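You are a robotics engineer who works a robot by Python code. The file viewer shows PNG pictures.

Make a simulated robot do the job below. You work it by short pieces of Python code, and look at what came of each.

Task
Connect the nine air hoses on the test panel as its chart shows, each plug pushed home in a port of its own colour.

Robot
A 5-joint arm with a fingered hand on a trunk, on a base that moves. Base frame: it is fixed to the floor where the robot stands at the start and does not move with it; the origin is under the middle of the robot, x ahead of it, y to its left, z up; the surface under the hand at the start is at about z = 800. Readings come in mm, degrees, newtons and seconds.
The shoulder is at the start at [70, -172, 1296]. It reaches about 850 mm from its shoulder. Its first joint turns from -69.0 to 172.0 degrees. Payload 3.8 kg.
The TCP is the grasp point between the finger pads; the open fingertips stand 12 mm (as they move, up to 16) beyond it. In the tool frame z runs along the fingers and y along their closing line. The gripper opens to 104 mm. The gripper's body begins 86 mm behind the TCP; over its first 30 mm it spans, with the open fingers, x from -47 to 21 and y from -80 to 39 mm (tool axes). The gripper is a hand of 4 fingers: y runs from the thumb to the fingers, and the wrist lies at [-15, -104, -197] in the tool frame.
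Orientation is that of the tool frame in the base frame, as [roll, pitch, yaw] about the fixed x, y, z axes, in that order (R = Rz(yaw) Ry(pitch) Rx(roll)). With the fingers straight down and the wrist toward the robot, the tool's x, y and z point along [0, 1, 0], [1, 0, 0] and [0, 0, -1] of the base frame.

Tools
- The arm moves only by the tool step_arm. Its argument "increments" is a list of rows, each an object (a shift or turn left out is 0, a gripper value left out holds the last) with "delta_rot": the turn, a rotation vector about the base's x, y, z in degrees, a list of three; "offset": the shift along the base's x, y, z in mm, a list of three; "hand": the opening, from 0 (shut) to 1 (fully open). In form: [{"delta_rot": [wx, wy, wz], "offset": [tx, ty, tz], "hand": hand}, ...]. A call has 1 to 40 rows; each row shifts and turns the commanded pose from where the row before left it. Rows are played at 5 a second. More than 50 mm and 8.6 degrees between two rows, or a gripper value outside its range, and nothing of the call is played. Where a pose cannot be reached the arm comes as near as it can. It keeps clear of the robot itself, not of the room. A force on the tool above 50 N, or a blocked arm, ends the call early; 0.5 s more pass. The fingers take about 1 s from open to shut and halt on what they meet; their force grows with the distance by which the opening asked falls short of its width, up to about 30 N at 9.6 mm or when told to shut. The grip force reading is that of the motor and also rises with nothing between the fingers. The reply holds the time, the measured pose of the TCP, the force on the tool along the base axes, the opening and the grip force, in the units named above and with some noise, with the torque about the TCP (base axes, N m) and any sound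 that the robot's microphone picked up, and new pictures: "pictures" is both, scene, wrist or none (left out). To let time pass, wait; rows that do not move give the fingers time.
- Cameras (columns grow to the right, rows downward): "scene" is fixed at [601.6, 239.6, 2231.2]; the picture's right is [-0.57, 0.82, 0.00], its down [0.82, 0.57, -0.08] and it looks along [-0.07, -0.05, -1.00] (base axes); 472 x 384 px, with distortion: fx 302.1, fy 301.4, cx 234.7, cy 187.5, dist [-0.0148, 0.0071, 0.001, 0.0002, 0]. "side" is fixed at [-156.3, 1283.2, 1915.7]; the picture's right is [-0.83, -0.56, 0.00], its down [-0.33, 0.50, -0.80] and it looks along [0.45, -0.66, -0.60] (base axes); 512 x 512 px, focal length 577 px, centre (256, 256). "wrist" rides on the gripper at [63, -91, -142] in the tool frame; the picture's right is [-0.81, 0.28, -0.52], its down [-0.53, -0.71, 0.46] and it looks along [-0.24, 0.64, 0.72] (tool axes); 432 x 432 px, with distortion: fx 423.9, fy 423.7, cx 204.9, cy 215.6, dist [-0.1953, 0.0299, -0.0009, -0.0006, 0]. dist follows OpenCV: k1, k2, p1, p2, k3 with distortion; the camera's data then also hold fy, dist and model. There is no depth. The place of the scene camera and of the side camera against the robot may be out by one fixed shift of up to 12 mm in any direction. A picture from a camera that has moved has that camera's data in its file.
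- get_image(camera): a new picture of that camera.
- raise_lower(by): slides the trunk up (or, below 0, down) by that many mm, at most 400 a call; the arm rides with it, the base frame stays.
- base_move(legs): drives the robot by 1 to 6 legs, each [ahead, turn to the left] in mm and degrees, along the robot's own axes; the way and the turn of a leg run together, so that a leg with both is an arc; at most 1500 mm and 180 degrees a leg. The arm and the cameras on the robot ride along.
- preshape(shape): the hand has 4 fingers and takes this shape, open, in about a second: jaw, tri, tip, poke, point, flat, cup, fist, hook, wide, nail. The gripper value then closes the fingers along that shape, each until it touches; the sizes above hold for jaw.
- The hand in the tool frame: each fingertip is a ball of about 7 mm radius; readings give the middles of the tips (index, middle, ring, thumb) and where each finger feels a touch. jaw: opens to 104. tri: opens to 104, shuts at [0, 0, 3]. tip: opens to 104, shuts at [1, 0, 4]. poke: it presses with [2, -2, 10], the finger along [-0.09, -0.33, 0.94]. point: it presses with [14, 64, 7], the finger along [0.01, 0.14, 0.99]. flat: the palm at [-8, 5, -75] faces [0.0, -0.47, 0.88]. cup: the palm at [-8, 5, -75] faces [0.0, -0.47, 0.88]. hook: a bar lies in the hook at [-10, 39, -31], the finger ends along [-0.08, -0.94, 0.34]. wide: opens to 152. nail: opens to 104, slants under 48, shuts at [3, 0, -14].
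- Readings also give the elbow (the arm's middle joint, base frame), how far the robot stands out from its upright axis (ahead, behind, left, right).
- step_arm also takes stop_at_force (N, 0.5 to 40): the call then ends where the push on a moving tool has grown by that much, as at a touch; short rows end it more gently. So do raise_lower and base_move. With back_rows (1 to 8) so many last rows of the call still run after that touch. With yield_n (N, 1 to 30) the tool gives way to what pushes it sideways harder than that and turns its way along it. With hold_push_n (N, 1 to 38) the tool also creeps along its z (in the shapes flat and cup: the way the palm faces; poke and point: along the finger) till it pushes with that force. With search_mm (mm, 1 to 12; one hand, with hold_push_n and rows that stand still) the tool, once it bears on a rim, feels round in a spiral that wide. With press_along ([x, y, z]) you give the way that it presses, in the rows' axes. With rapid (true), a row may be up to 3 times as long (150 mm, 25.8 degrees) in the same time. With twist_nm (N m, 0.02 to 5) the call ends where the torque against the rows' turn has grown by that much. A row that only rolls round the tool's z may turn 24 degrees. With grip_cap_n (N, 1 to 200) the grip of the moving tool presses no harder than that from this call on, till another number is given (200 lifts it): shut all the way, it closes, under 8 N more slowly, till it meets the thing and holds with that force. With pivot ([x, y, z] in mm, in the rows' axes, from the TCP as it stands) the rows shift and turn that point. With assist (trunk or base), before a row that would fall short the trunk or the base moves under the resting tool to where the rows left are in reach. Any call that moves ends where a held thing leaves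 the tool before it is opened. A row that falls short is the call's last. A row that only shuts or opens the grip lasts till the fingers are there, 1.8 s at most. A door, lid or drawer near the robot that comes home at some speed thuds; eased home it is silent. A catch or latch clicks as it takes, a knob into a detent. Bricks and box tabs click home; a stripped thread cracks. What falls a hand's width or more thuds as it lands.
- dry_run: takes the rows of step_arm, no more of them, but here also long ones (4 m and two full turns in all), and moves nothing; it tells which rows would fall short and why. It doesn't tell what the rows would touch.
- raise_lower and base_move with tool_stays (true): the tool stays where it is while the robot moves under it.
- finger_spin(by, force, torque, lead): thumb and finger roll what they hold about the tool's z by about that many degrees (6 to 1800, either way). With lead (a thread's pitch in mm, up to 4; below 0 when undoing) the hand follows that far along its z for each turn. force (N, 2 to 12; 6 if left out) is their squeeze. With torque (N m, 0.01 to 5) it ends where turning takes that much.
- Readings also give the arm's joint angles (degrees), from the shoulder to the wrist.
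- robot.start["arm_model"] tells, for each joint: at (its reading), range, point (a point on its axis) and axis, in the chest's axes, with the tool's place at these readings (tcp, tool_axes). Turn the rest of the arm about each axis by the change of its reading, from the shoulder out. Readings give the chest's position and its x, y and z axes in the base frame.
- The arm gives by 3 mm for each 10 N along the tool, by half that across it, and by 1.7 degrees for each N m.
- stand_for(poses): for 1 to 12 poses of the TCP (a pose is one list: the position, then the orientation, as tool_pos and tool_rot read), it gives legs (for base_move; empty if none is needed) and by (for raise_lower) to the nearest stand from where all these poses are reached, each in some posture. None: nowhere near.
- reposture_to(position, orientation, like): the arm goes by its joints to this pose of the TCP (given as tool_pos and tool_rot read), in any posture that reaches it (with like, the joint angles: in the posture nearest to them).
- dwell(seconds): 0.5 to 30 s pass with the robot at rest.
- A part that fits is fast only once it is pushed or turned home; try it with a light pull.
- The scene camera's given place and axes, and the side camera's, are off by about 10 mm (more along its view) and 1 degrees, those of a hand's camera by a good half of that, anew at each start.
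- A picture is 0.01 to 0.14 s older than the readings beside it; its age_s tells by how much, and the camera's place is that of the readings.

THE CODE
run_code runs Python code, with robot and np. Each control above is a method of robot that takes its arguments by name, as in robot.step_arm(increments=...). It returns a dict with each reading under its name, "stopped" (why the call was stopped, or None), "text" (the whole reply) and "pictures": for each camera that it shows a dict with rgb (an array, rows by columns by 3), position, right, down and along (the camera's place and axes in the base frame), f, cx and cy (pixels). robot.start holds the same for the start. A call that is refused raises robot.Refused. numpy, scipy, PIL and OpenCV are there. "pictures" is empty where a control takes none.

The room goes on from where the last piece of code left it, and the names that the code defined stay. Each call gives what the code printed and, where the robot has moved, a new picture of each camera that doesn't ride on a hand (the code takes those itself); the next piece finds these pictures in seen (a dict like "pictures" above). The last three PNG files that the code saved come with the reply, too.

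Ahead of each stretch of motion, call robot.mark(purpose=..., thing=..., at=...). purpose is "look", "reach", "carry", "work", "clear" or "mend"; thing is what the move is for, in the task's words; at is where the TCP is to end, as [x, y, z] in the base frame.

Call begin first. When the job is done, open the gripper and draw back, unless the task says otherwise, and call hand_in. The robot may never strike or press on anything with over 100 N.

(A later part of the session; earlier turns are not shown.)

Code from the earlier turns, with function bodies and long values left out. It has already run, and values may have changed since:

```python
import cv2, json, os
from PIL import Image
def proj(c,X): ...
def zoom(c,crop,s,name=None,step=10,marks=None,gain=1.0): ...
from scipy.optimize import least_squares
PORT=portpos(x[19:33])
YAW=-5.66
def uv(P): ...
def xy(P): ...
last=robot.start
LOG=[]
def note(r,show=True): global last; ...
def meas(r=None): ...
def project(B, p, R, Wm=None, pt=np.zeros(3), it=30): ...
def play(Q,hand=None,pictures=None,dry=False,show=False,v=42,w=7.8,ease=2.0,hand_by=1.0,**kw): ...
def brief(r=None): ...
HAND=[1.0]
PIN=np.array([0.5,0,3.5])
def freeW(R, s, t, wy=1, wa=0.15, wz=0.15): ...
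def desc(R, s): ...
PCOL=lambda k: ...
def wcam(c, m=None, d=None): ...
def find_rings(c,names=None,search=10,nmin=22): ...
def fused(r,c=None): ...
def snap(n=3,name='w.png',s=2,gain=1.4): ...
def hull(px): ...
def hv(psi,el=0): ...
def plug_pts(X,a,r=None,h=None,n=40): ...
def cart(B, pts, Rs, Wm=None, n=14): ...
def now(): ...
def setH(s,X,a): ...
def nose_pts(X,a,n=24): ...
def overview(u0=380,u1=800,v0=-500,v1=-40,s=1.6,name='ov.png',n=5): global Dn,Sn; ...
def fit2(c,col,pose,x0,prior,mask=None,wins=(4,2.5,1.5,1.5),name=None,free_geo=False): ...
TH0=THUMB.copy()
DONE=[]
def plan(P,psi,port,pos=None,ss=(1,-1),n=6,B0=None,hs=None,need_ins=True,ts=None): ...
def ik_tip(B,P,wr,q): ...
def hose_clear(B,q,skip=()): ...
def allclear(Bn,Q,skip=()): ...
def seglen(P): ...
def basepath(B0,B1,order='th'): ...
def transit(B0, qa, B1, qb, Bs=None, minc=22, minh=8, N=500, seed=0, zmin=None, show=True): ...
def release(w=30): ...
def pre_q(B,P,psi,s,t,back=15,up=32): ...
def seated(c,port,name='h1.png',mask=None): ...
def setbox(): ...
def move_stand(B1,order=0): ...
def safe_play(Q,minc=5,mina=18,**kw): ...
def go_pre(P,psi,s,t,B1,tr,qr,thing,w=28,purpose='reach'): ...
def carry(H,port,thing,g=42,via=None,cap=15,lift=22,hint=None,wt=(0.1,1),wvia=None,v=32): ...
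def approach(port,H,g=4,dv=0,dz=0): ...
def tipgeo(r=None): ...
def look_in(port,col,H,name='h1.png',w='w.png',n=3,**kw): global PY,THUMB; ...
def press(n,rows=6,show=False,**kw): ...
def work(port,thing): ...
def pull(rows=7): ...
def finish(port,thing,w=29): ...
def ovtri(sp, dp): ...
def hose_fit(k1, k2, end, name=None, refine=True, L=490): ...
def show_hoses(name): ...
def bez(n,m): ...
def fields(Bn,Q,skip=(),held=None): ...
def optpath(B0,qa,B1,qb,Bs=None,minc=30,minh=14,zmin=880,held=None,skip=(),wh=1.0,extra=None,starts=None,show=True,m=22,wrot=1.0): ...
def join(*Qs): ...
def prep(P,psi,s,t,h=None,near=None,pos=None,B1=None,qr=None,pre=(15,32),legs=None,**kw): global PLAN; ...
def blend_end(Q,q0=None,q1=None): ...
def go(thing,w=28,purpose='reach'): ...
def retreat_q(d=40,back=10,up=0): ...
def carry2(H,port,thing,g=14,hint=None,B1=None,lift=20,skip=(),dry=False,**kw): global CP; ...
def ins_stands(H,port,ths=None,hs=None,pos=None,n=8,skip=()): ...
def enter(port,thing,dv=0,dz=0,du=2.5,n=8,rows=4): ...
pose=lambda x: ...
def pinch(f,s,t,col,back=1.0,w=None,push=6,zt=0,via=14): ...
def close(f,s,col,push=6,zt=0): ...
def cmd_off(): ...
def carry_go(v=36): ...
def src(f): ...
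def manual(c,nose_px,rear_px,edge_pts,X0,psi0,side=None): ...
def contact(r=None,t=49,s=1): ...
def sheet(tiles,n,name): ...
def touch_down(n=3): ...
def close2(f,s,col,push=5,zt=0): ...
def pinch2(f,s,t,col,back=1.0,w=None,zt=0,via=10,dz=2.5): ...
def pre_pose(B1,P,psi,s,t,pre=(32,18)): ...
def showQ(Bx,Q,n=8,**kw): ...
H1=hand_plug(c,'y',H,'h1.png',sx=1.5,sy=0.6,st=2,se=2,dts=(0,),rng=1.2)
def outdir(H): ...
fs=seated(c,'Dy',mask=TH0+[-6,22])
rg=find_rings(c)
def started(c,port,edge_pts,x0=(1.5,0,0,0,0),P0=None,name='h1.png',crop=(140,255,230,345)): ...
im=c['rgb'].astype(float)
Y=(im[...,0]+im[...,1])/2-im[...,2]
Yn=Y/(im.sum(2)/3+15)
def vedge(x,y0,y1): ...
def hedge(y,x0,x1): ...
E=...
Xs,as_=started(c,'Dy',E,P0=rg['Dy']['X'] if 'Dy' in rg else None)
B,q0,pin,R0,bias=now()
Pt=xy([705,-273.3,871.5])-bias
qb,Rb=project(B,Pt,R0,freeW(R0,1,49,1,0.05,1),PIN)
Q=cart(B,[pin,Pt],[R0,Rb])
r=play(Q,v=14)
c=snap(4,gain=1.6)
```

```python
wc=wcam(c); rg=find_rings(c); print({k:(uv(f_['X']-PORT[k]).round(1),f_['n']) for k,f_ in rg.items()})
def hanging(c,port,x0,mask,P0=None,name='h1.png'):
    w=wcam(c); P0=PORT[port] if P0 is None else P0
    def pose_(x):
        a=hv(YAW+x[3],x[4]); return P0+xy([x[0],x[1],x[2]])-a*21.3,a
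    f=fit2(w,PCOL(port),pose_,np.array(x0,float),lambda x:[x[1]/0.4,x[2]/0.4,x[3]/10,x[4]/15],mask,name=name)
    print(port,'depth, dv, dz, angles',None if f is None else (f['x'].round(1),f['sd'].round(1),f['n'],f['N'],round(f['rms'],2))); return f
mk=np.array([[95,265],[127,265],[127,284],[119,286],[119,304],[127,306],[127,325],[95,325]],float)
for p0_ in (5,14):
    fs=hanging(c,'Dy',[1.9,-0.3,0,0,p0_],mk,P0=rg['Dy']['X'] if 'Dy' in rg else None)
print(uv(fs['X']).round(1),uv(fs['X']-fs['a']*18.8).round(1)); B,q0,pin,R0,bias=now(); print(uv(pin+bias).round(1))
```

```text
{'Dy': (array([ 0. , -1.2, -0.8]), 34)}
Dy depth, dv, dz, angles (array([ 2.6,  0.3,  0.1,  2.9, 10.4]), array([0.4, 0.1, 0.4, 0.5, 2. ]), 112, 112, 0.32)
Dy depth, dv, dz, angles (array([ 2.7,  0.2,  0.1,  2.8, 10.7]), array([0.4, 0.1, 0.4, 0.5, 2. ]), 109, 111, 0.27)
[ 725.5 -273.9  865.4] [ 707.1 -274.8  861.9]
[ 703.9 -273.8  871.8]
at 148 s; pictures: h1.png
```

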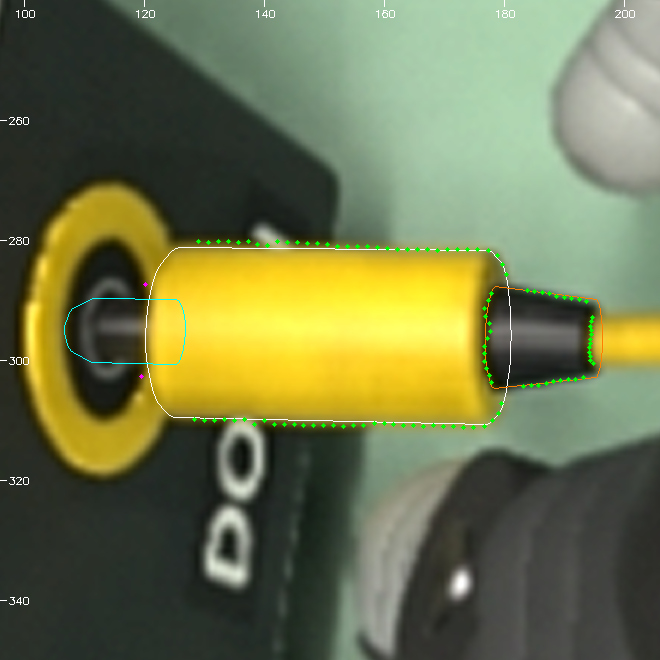

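```python
B,q0,pin,R0,bias=now(); dn_=outdir(H1)
Pn=fs['X']-fs['a']*20.3+dn_*0.6; Pt=Pn-bias
qb,Rb=project(B,Pt,R0,freeW(R0,1,49,1,0.05,1),PIN); Q=cart(B,[pin,Pt],[R0,Rb]); Q[0]=q0; showQ(B,Q,3)
robot.mark(purpose='mend',thing='yellow hose plug',at=list((Pt).round(0)))
r=play(Q,v=12,hand=20/104); brief(); B,q0,pin,R0,bias=now(); print(r.get('touch'),'pinch-target',uv(pin+bias-Pn).round(1))
c=snap(4,gain=1.6); wc=wcam(c); print(proj(wc,Pn),proj(wc,pin+bias))
```

```text
hand [27. 26. 26.] min 26 arm min 103 hoses [21. 20. 18.] min 18 margin 15
    [[704, -274, 871], [705, -274, 866], [706, -274, 860]]
t 149.5 tcp uv [ 702.6 -273.5  860.8] B [ 108.8   11.3   16.4 1296.1] q [-11.3  43.  103.  -75.4 155.9] F uv [ 0.1  0.1 -0.8] w 20.5 gf 0.0 bias [ 0.4  0.9 -1.2] [-0.1  0.   0.1] stopped None
None pinch-target [-0.2  1.2 -1.9]
[187.79 290.03] [189.35 293.7 ]
at 149 s; pictures: scene, side, w.png
```

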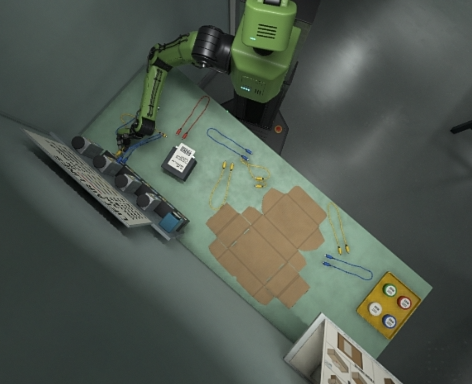

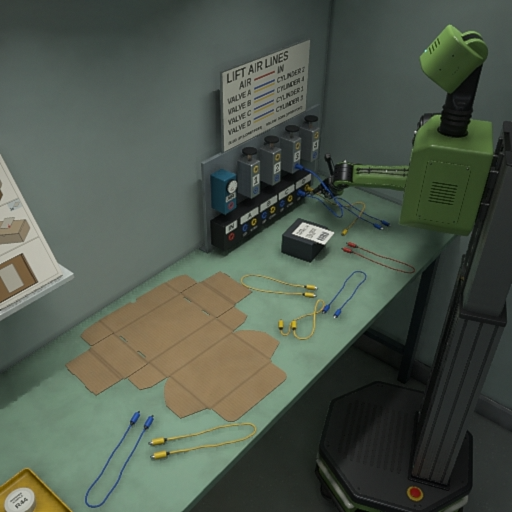

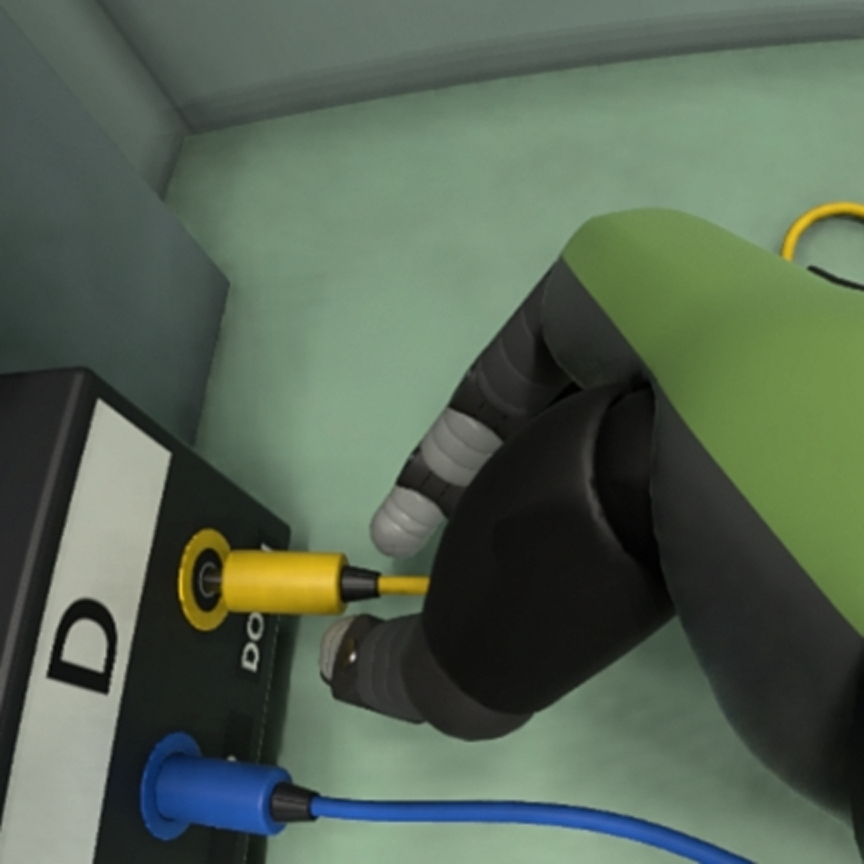

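```python
rg=find_rings(c); print({k:(uv(f_['X']-PORT[k]).round(1),round(float(f_['rad']),2),f_['n']) for k,f_ in rg.items()})
mk=np.array([[85,260],[118,260],[118,277],[109,279],[109,300],[118,303],[118,320],[85,320]],float)
fs2=hanging(c,'Dy',fs['x'],mk,P0=rg['Dy']['X'] if 'Dy' in rg else None)
p,R=fused(last); Xn=R.T@(fs2['X']-fs2['a']*20.3-p); at=R.T@fs2['a']; dn=np.cross(at,[0,1,0]); dn*=np.sign(dn[2]); print('neck in tool',Xn.round(1),'along',((Xn-PIN)@at).round(1),'out',((Xn-PIN)@dn).round(1),last['fingertips'])
print([uv(np.array(LOG[i]['tool_pos'])).round(1) for i in (-2,-1)],[uv(fused(LOG[i])[0]).round(1) for i in (-2,-1)])
```

```text
{'Dy': (array([-0. , -0.1, -1.3]), 11.85, 36)}
Dy depth, dv, dz, angles (array([ 2.9,  0.2,  0.1,  2.9, 10.6]), array([0.3, 0.1, 0.4, 0.5, 1.8]), 110, 112, 0.28)
neck in tool [ 2.2 -0.3  2.4] along 0.7 out -1.9 [[-0.6, 17.3, 4.4], [-8.9, -3.4, -46.5], [-25.2, -7.5, -55.6], [-0.3, -16.6, 3.0]]
[array([ 701. , -274.3,  874. ]), array([ 702.6, -273.5,  860.8])] [array([ 701. , -274.2,  873.7]), array([ 702.5, -273.9,  861.2])]
at 149 s; pictures: h1.png
```

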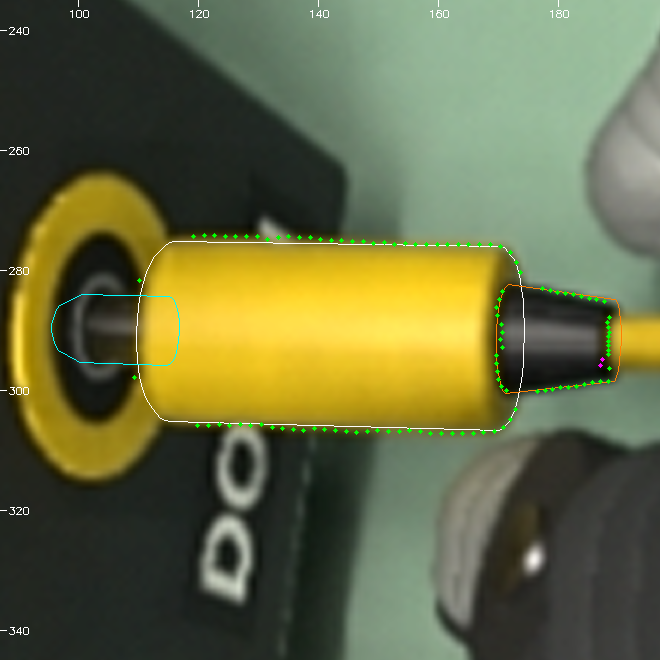

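```python
robot.mark(purpose='mend',thing='yellow hose plug',at=list(meas()[0].round(0)))
r=note(robot.step_arm(increments=[{'offset':list(-dn_*1.5)},{'hand':0.0},{}],grip_cap_n=14),False); HAND[0]=0; brief(); contact(); print(r['fingertips'],r.get('touch'))
c=snap(4,gain=1.6); zoom(c,(100,255,220,345),8,'a.png',gain=1.8)
```

```text
t 151.3 tcp uv [ 703.6 -275.9  864. ] B [ 108.9   11.3   16.4 1296.1] q [-11.3  43.1 103.1 -75.5 155.9] F uv [-0.6 -0.5  0.2] w 1.8 gf 5.9 bias [ 0.9 -1.3  1.1] [ 0.  0. -0.] stopped None
t 151.3 tips [1.9 0.1 2.2] [-0.4 -6.9  2.4] touch-tip (along,out,y) [(0.5, -7.0, -0.7), (-0.0, -8.5, 2.3)] touch gap [ 1.9 -0.3  4. ] gf 5.9 w 1.8 F [-0.6 -0.5  0.2]
[[1.9, 0.1, 2.2], [-9.2, -4.8, -53.6], [-25.1, -6.9, -62.1], [-0.4, -6.9, 2.4]] [[7.5, -0.6, -2.0], None, None, [6.0, -4.6, -3.2]]
at 151 s; pictures: scene, side, w.png, a.png
```

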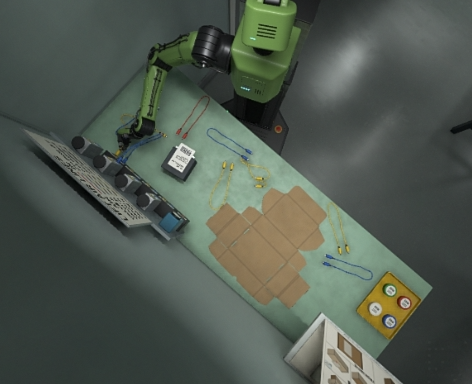

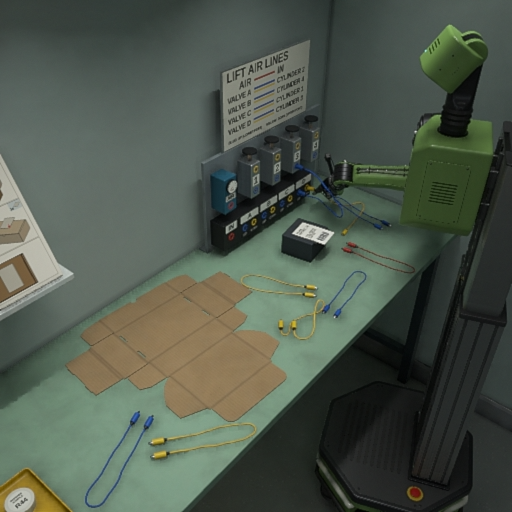

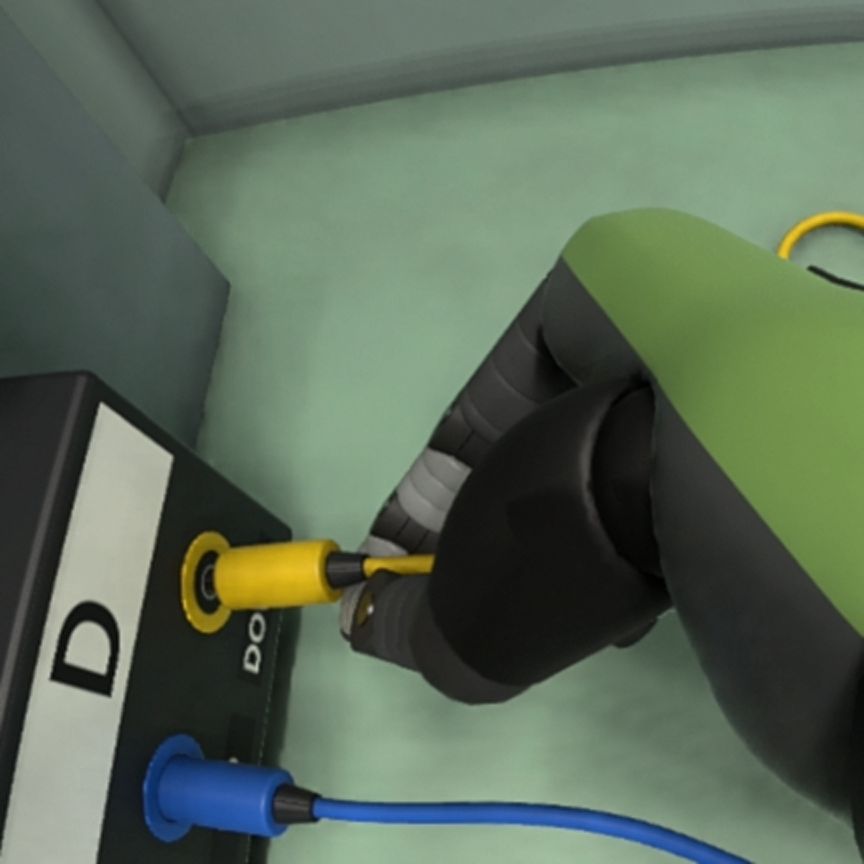

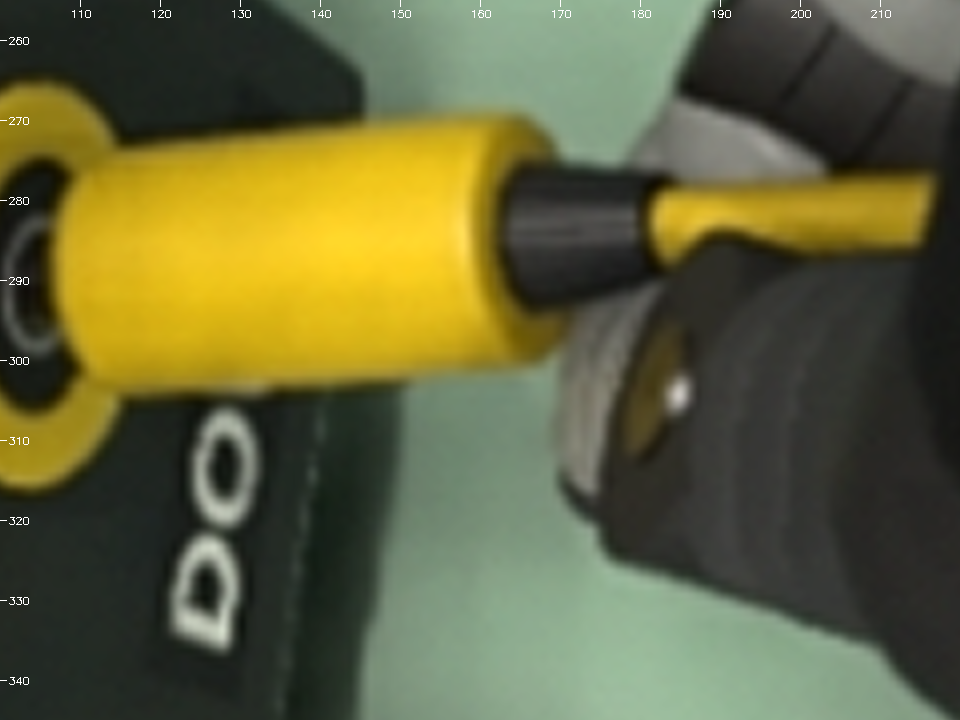

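```python
rg=find_rings(c); print({k:(uv(f_['X']-PORT[k]).round(1),round(float(f_['rad']),2),f_['n']) for k,f_ in rg.items()})
mk=np.array([[85,260],[117,260],[117,276],[104,279],[104,301],[117,302],[117,320],[85,320]],float)
fs3=hanging(c,'Dy',[2.9,0.2,0,6,-2],mk,P0=rg['Dy']['X'] if 'Dy' in rg else None)
p,R=fused(last); at=R.T@fs3['a']; Xc=R.T@(fs3['X']-p); tc=(np.array(last['touch'][0])+last['touch'][3])/2; dn=np.cross(at,[0,1,0]); dn*=np.sign(dn[2])
Xh=Xc+at*((tc-Xc)@at); print('axis at the touch',Xh.round(1),'touch mean',tc,'out diff',((Xh-tc)@dn).round(1),'behind centre',((Xc-tc)@at).round(1))
```

```text
{'Dy': (array([ 0. , -1.1,  0.1]), 11.89, 38)}
Dy depth, dv, dz, angles (array([ 2.6,  0.1,  0. ,  4.3, -5.1]), array([0.3, 0.1, 0.4, 0.3, 0.7]), 118, 118, 0.28)
axis at the touch [ 9.1 -3.4 -4.4] touch mean [ 6.75 -2.6  -2.6 ] out diff -2.9 behind centre 18.9
at 151 s; pictures: h1.png
```

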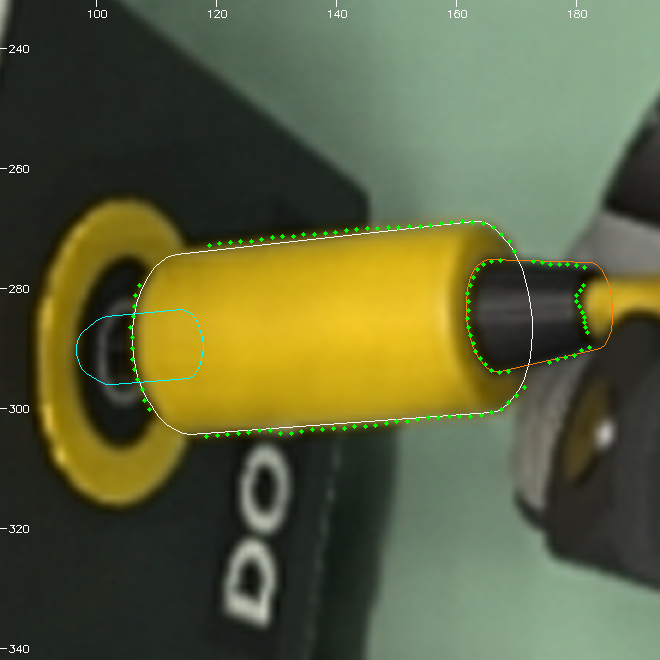

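```python
B,q0,pin,R0,bias=now(); p,R=fused(last); pf_=p+R@PIN; print(uv(pin).round(1),uv(bias).round(1),uv(pf_).round(1))
Xsag=(fs['X']+fs2['X'])/2; Pn=Xsag-fs2['a']*4.0-dn_*1.3
qb,Rb=project(B,pin+(Pn-pf_),R0,freeW(R0,1,49,1,0.05,1),PIN); Q=cart(B,[pin,pin+(Pn-pf_)],[R0,Rb]); Q[0]=q0; showQ(B,Q,3)
robot.mark(purpose='mend',thing='yellow hose plug',at=list(Pn.round(0)))
release(24)
r=play(Q,v=14); brief(); print(r.get('touch'))
c=snap(4,gain=1.6); rg=find_rings(c); print({k:(uv(f_['X']-PORT[k]).round(1),round(float(f_['rad']),2),f_['n']) for k,f_ in rg.items()})
p,R=fused(last); print('pinch-target',uv(p+R@PIN-Pn).round(1)); zoom(c,(120,255,240,345),8,'a.png',gain=1.8)
```

```text
[ 705.5 -274.3  860.9] [ 0.7 -0.8  0.7] [ 706.2 -275.1  861.7]
hand [26. 18. 10.] min 10 arm min 108 hoses [18. 17. 15.] min 15 margin 16
    [[706, -274, 861], [713, -274, 863], [721, -273, 865]]
t 154.2 tcp uv [ 718.2 -273.6  868.5] B [ 108.9   11.4   16.4 1296.1] q [ -8.   42.3 100.9 -75.8 153.6] F uv [-0.4  0.2 -0.7] w 25.9 gf 0.0 bias [-0.3  0.1  0.3] [ 0. -0.  0.] stopped None
None
{'Dy': (array([-0. , -0.8, -0.7]), 11.98, 32)}
pinch-target [-0.5  0.7  0.7]
at 154 s; pictures: scene, side, w.png, a.png
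```

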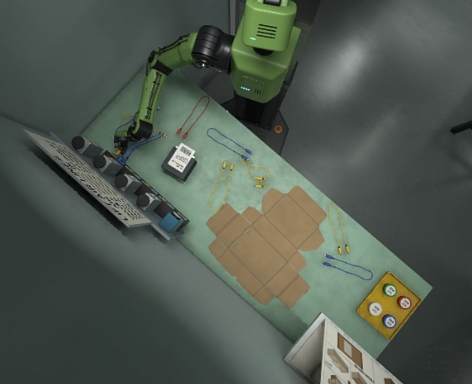

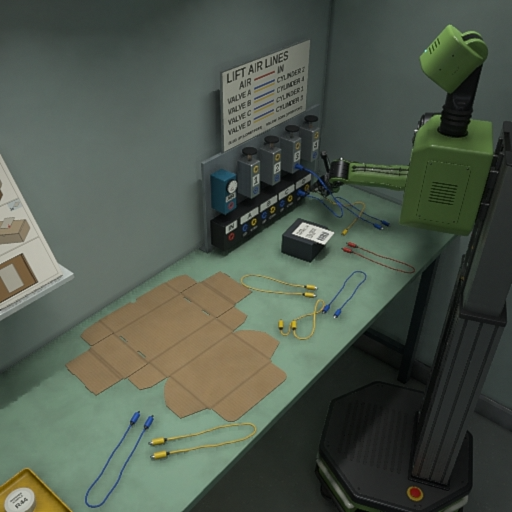

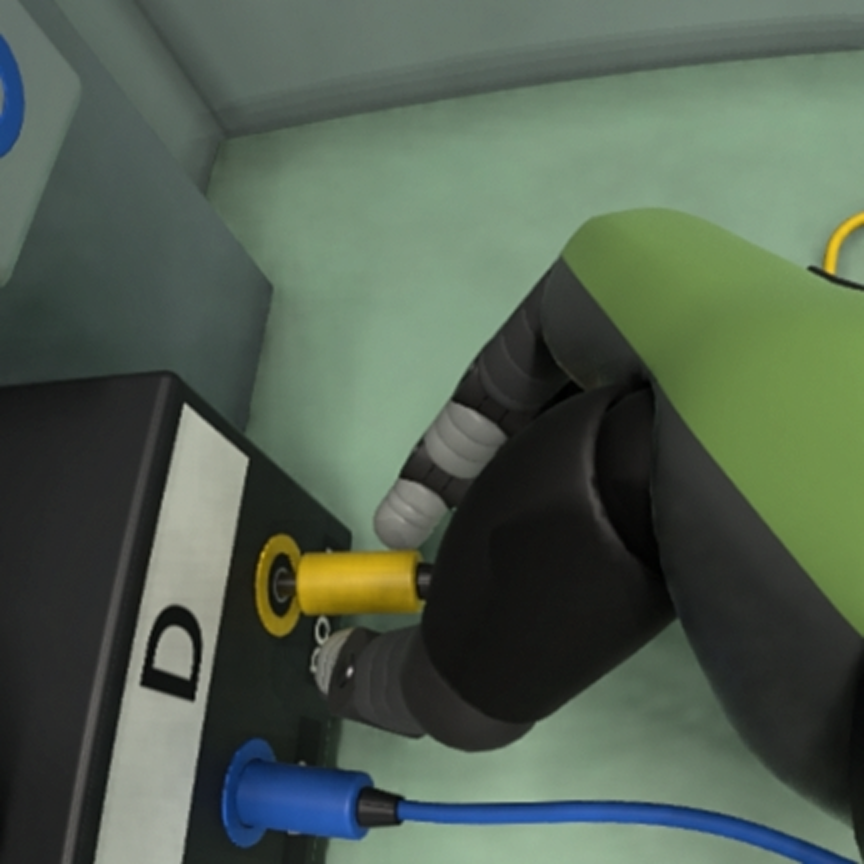

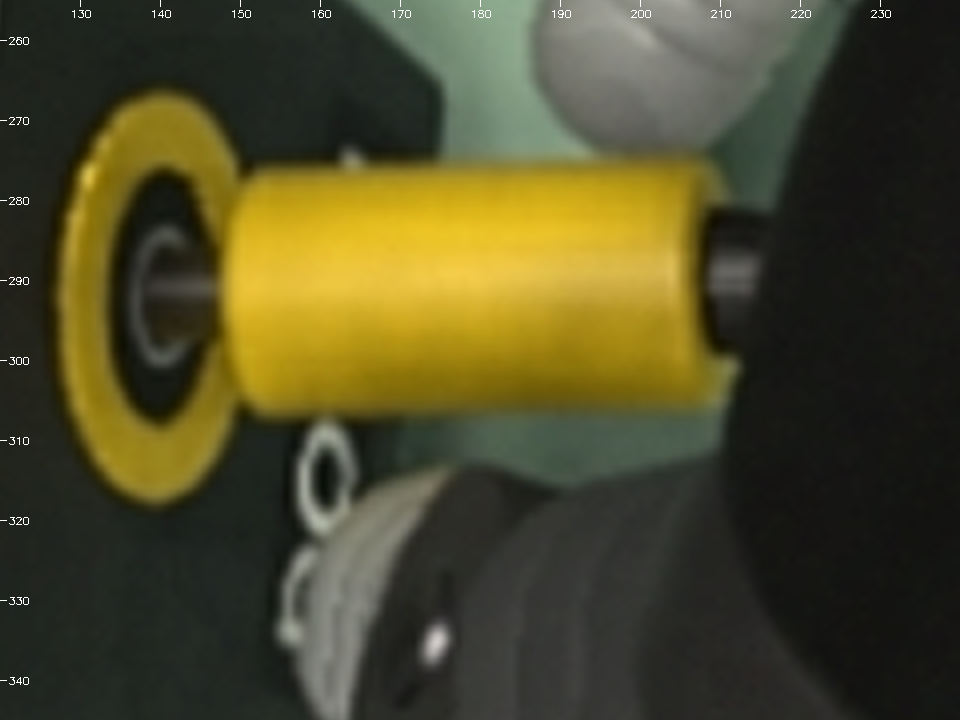

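```python
mk=np.array([[120,260],[152,260],[152,278],[145,281],[145,302],[152,305],[152,320],[120,320]],float)
fs4=hanging(c,'Dy',[2.6,0.1,0,4,9],mk,P0=rg['Dy']['X'] if 'Dy' in rg else None)
def in_tool(fs):
    p,R=fused(last); at=R.T@fs['a']; Xc=R.T@(fs['X']-p); dn=np.cross(at,[0,1,0]); dn*=np.sign(dn[2]); print('centre in tool',Xc.round(1),'along %.1f out %.1f'%((Xc-PIN)@at,(Xc-PIN)@dn),'y at pinch %.1f'%(Xc-at*((Xc-PIN)@at))[1]); return setH(1 if at[0]>0 else -1,Xc,at)
Hh=in_tool(fs4)
```

```text
Dy depth, dv, dz, angles (array([ 2. ,  0.2, -0. ,  3.8,  4.1]), array([0.4, 0.2, 0.4, 0.6, 2.1]), 84, 86, 0.33)
centre in tool [ 3.8 -0.2  5. ] along 3.4 out -1.3 y at pinch 0.4
at 154 s; pictures: h1.png
```

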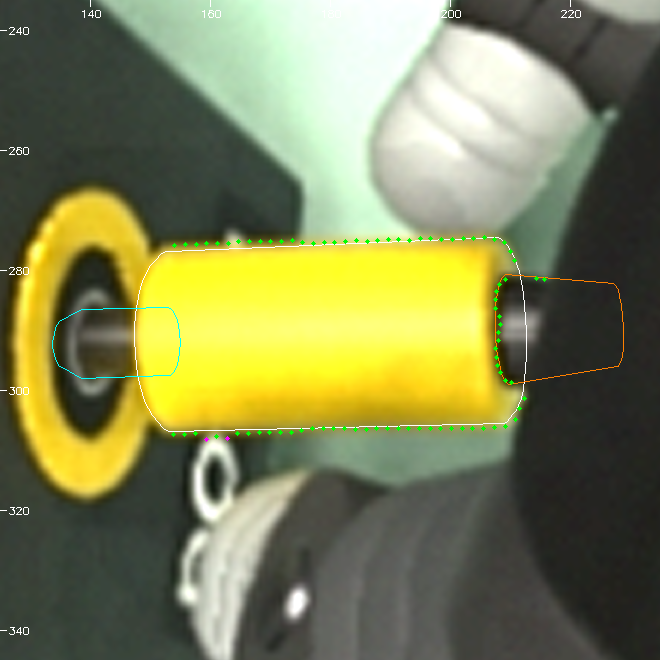

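```python
robot.mark(purpose='work',thing='yellow hose plug',at=list((meas()[0]+xy([7,0,3])).round(0)))
r=note(robot.step_arm(increments=[{'offset':list(-dn_*1.9)},{},{'hand':0.0},{},{}],grip_cap_n=24),False); HAND[0]=0; brief(); contact()
c=snap(4,gain=1.6); zoom(c,(120,255,240,345),8,'a.png',gain=1.8)
rg=find_rings(c); fs5=hanging(c,'Dy',fs4['x'],np.array([[120,260],[152,260],[152,278],[145,281],[145,302],[152,303],[160,303],[175,293],[190,288],[215,290],[215,340],[120,340]],float),P0=rg['Dy']['X'] if 'Dy' in rg else None); Hh=in_tool(fs5)
```

```text
t 156.5 tcp uv [ 717.8 -273.7  869.6] B [ 109.    11.4   16.4 1296.1] q [ -8.2  42.5 101.2 -75.9 153.9] F uv [-0.1  0.4  0.7] w 9.6 gf 23.9 bias [-0.3  0.3  0.2] [ 0.  0. -0.] stopped None
t 156.5 tips [-0.1  9.8  3.3] [ -0.3 -12.    3.2] touch-tip (along,out,y) [(0.1, -1.2, -3.7), (-0.5, -0.7, 4.2)] touch gap [ 0.9 -0.6 13.9] gf 23.9 w 9.6 F [-0.1  0.4  0.7]
Dy depth, dv, dz, angles (array([ 2.3, -0.2,  0. ,  3.6,  5.3]), array([0.5, 0.4, 0.4, 1. , 2.9]), 41, 41, 0.33)
centre in tool [2.9 0.1 6.8] along 4.0 out 0.7 y at pinch 0.8
at 156 s; pictures: scene, side, w.png, a.png, h1.png
```

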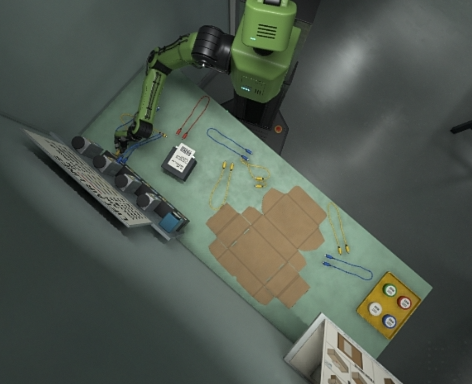

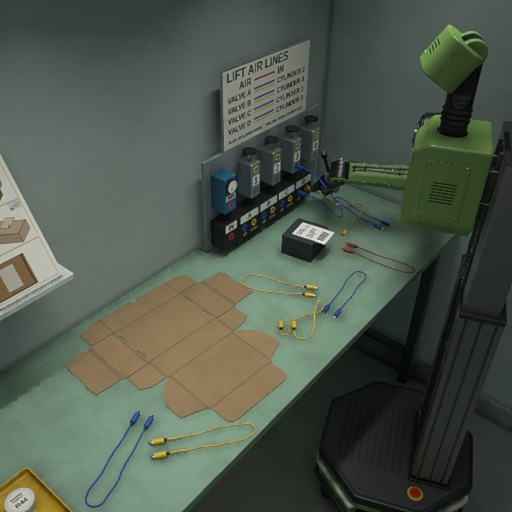

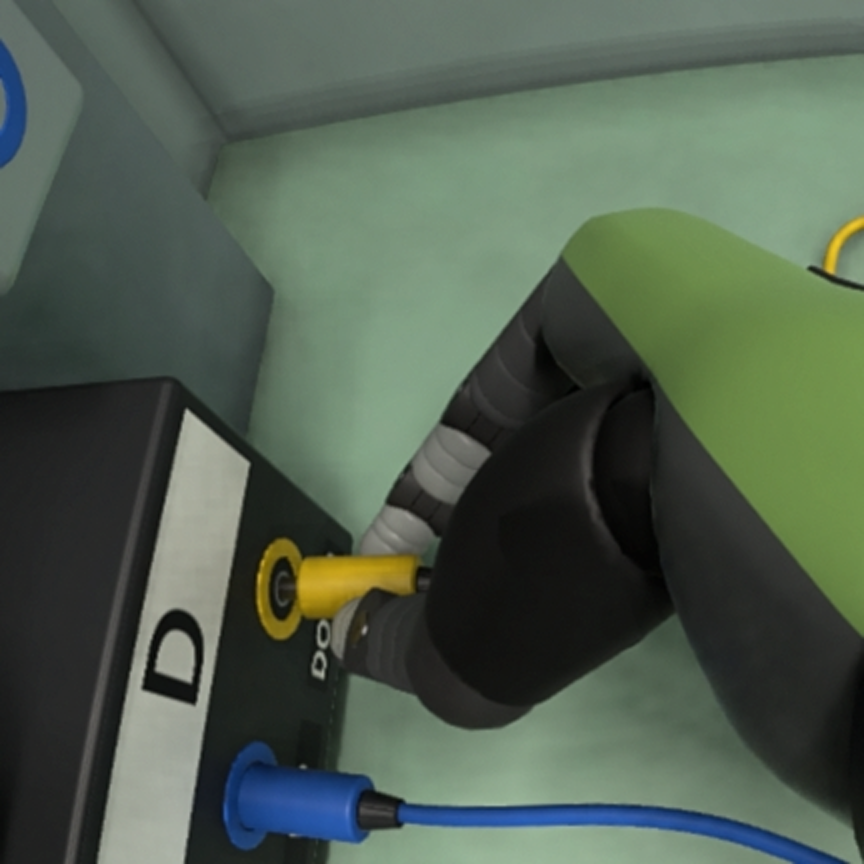

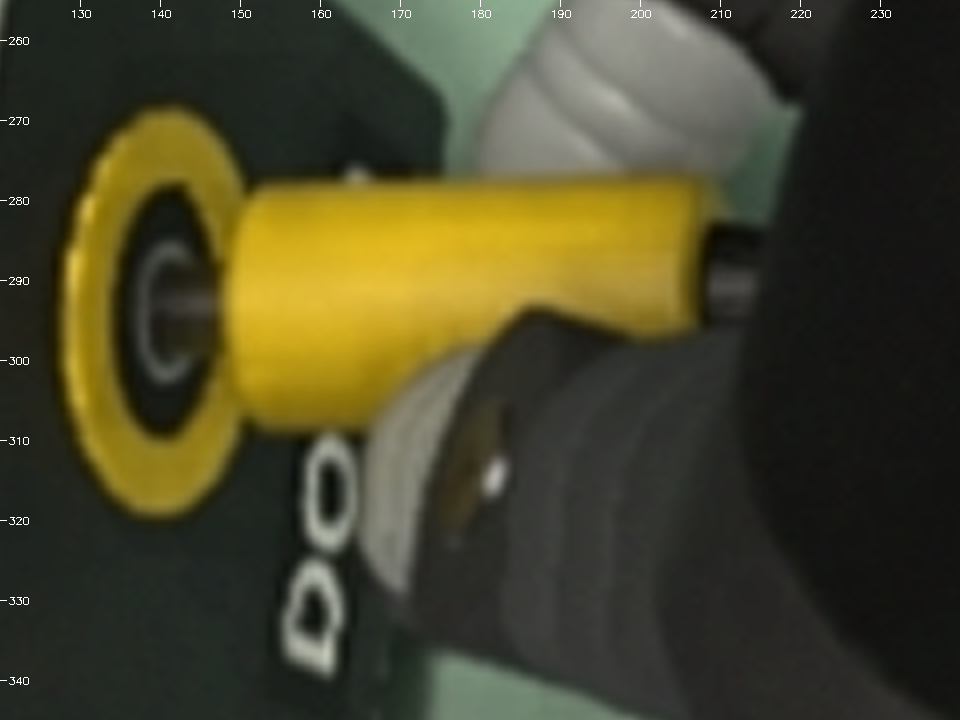

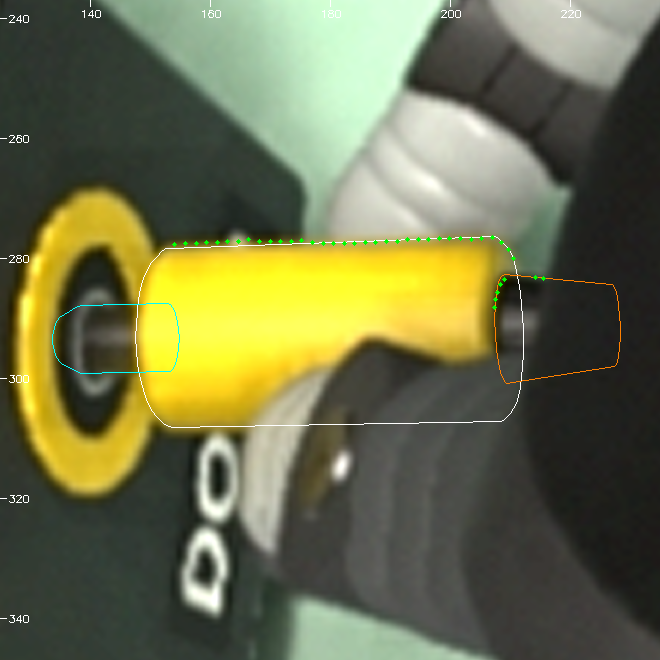

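```python
d_=xy([0,1.2,2.9])
r=note(robot.step_arm(increments=[{'offset':list(d_*0.6)},{'offset':list(d_*0.4)},{}],hold_push_n=6,press_along=list(hv(YAW))),False); brief(); print('heard',r.get('heard')); contact()
c=snap(3,gain=1.6); zoom(c,(120,255,240,345),8,'a.png',gain=1.8)
if r['stopped'] is None and not r.get('heard'):
    r=press(19,rows=7); contact()
    c=snap(3,gain=1.6); zoom(c,(120,255,240,345),8,'b.png',gain=1.8)
```

```text
t 157.2 tcp uv [ 718.6 -273.8  870.5] B [ 107.3   10.6   16.3 1296.3] q [ -7.6  42.2 101.  -76.5 153.3] F uv [-5.3 -0.9 -1.1] w 9.6 gf 23.1 bias [1.1 0.6 0.5] [ 0.  -0.1  0.2] stopped None
heard None
t 157.2 tips [-0.1  9.8  3.3] [ -0.8 -12.4   2. ] touch-tip (along,out,y) [(0.7, -1.4, -2.9), (0.7, -0.5, 5.0)] touch gap [ 1.4 -0.6 14.3] gf 23.1 w 9.6 F [-5.3 -0.9 -1.1]
t 158.9 tcp uv [ 726.  -272.1  868.9] B [ 105.8   12.2   16.4 1296.1] q [ -6.   41.6  99.2 -75.8 151.9] F uv [-12.5  -2.   -0.4] w 9.6 gf 23.6 bias [1.9 0.2 0.3] [ 0.  -0.2 -0. ] stopped None
   heard snap mean [-11.79, -1.02, -1.13] [[1.2, 6.9, 3.1], None, None, [0.0, -7.1, 2.7]]
t 158.9 tips [ 0.9 11.4  3.8] [ -0.6 -11.3   1.6] touch-tip (along,out,y) [(-0.3, -0.7, -4.5), (1.2, 0.3, 4.2)] touch gap [ 1.1 -0.6 14. ] gf 23.6 w 9.6 F [-12.5  -2.   -0.4]
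at 159 s; pictures: scene, side, a.png, w.png, b.png
```

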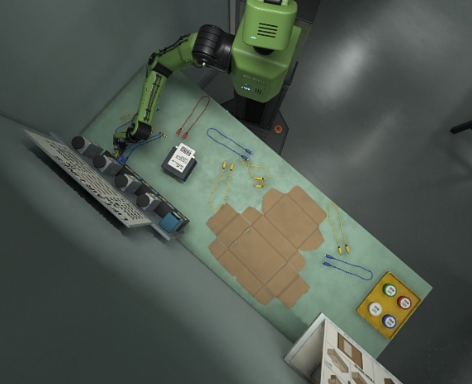

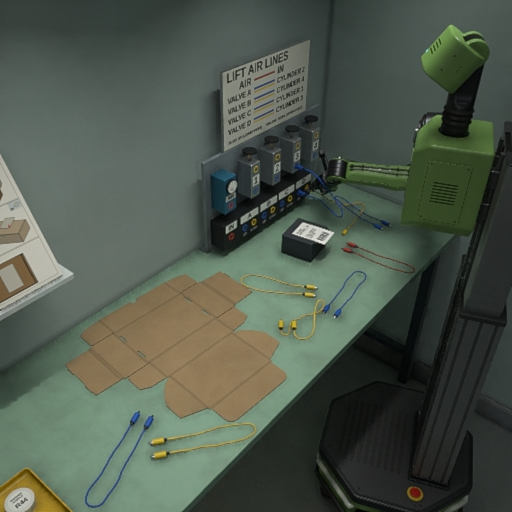

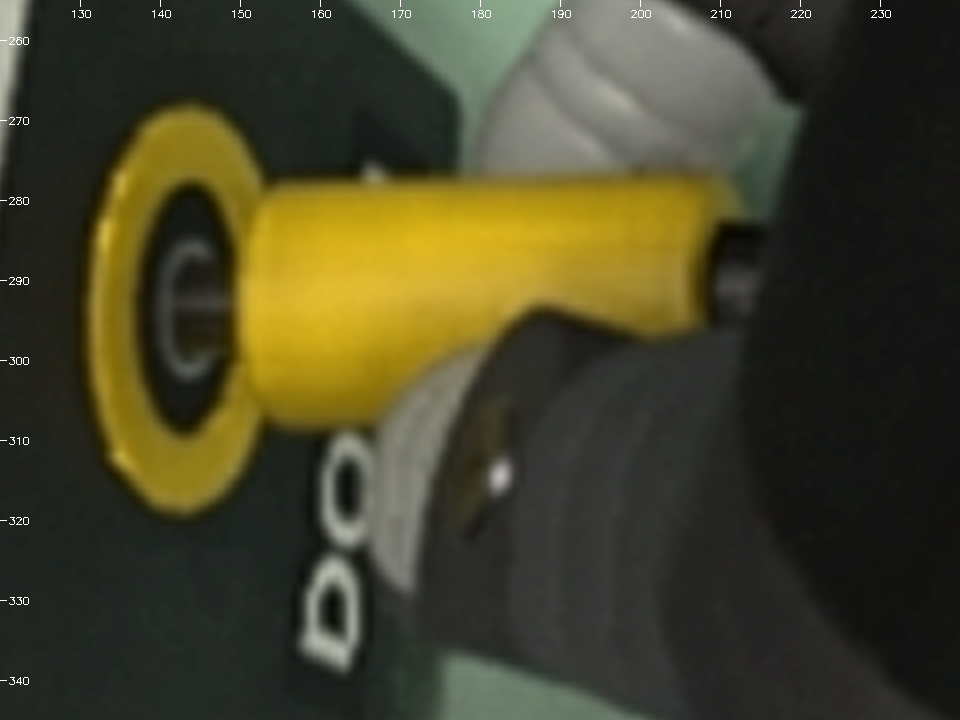

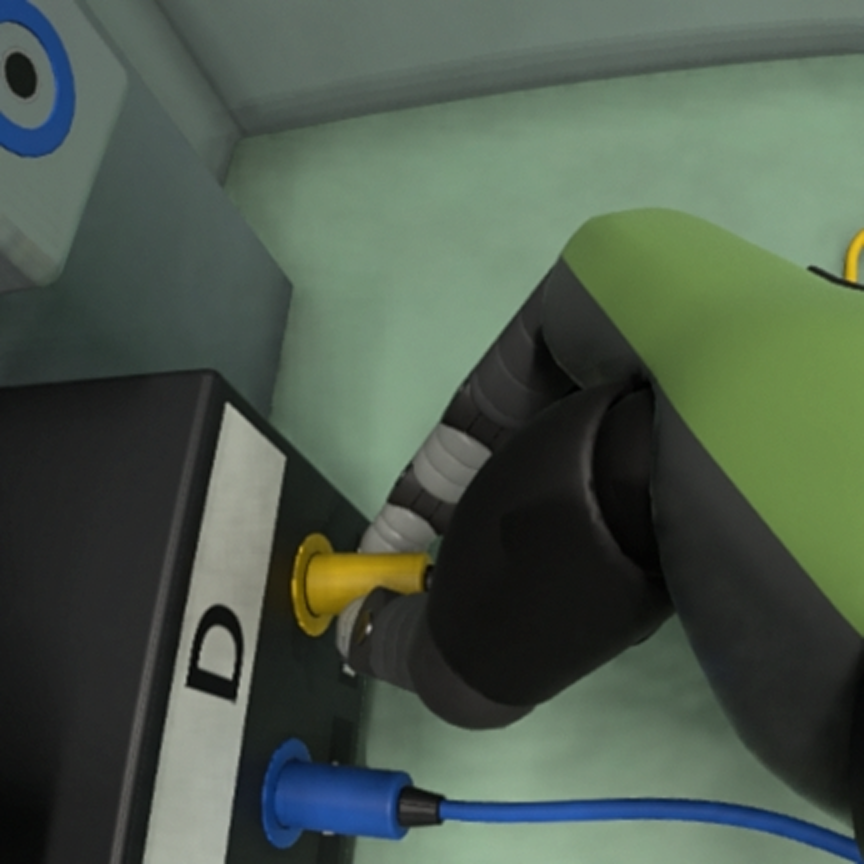

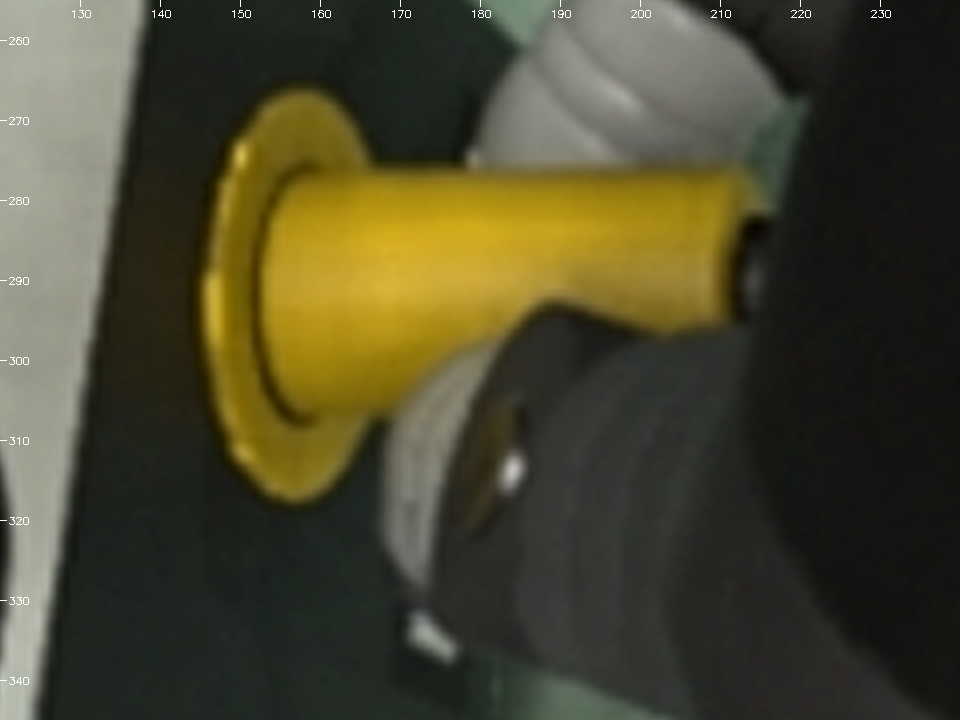

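```python
r=pull(rows=7); Fu=uv(r['ft_force'])[0]; print(Fu)
if Fu>1.5:
    robot.mark(purpose='clear',thing='yellow hose plug',at=list((meas()[0]-meas()[1][:,2]*42).round(0))); release(27); c=snap(4,gain=1.6); zoom(c,(120,255,240,345),8,'a.png',gain=1.8)
    DONE.append('Dy')
    overview(380,800,-500,-40,1.8)
```

```text
t 160.5 tcp uv [ 723.  -270.8  870. ] B [ 110.4   11.3   16.4 1297.9] q [ -7.4  42.1 100.8 -75.6 153.1] F uv [1.8 1.  0. ] w 9.3 gf 23.9 bias [-0.8 -0.1 -2.4] [-0.  0.  0.] stopped None
   heard None
1.8121225986110983
at 162 s; pictures: scene, side, w.png, a.png, ov.png
```

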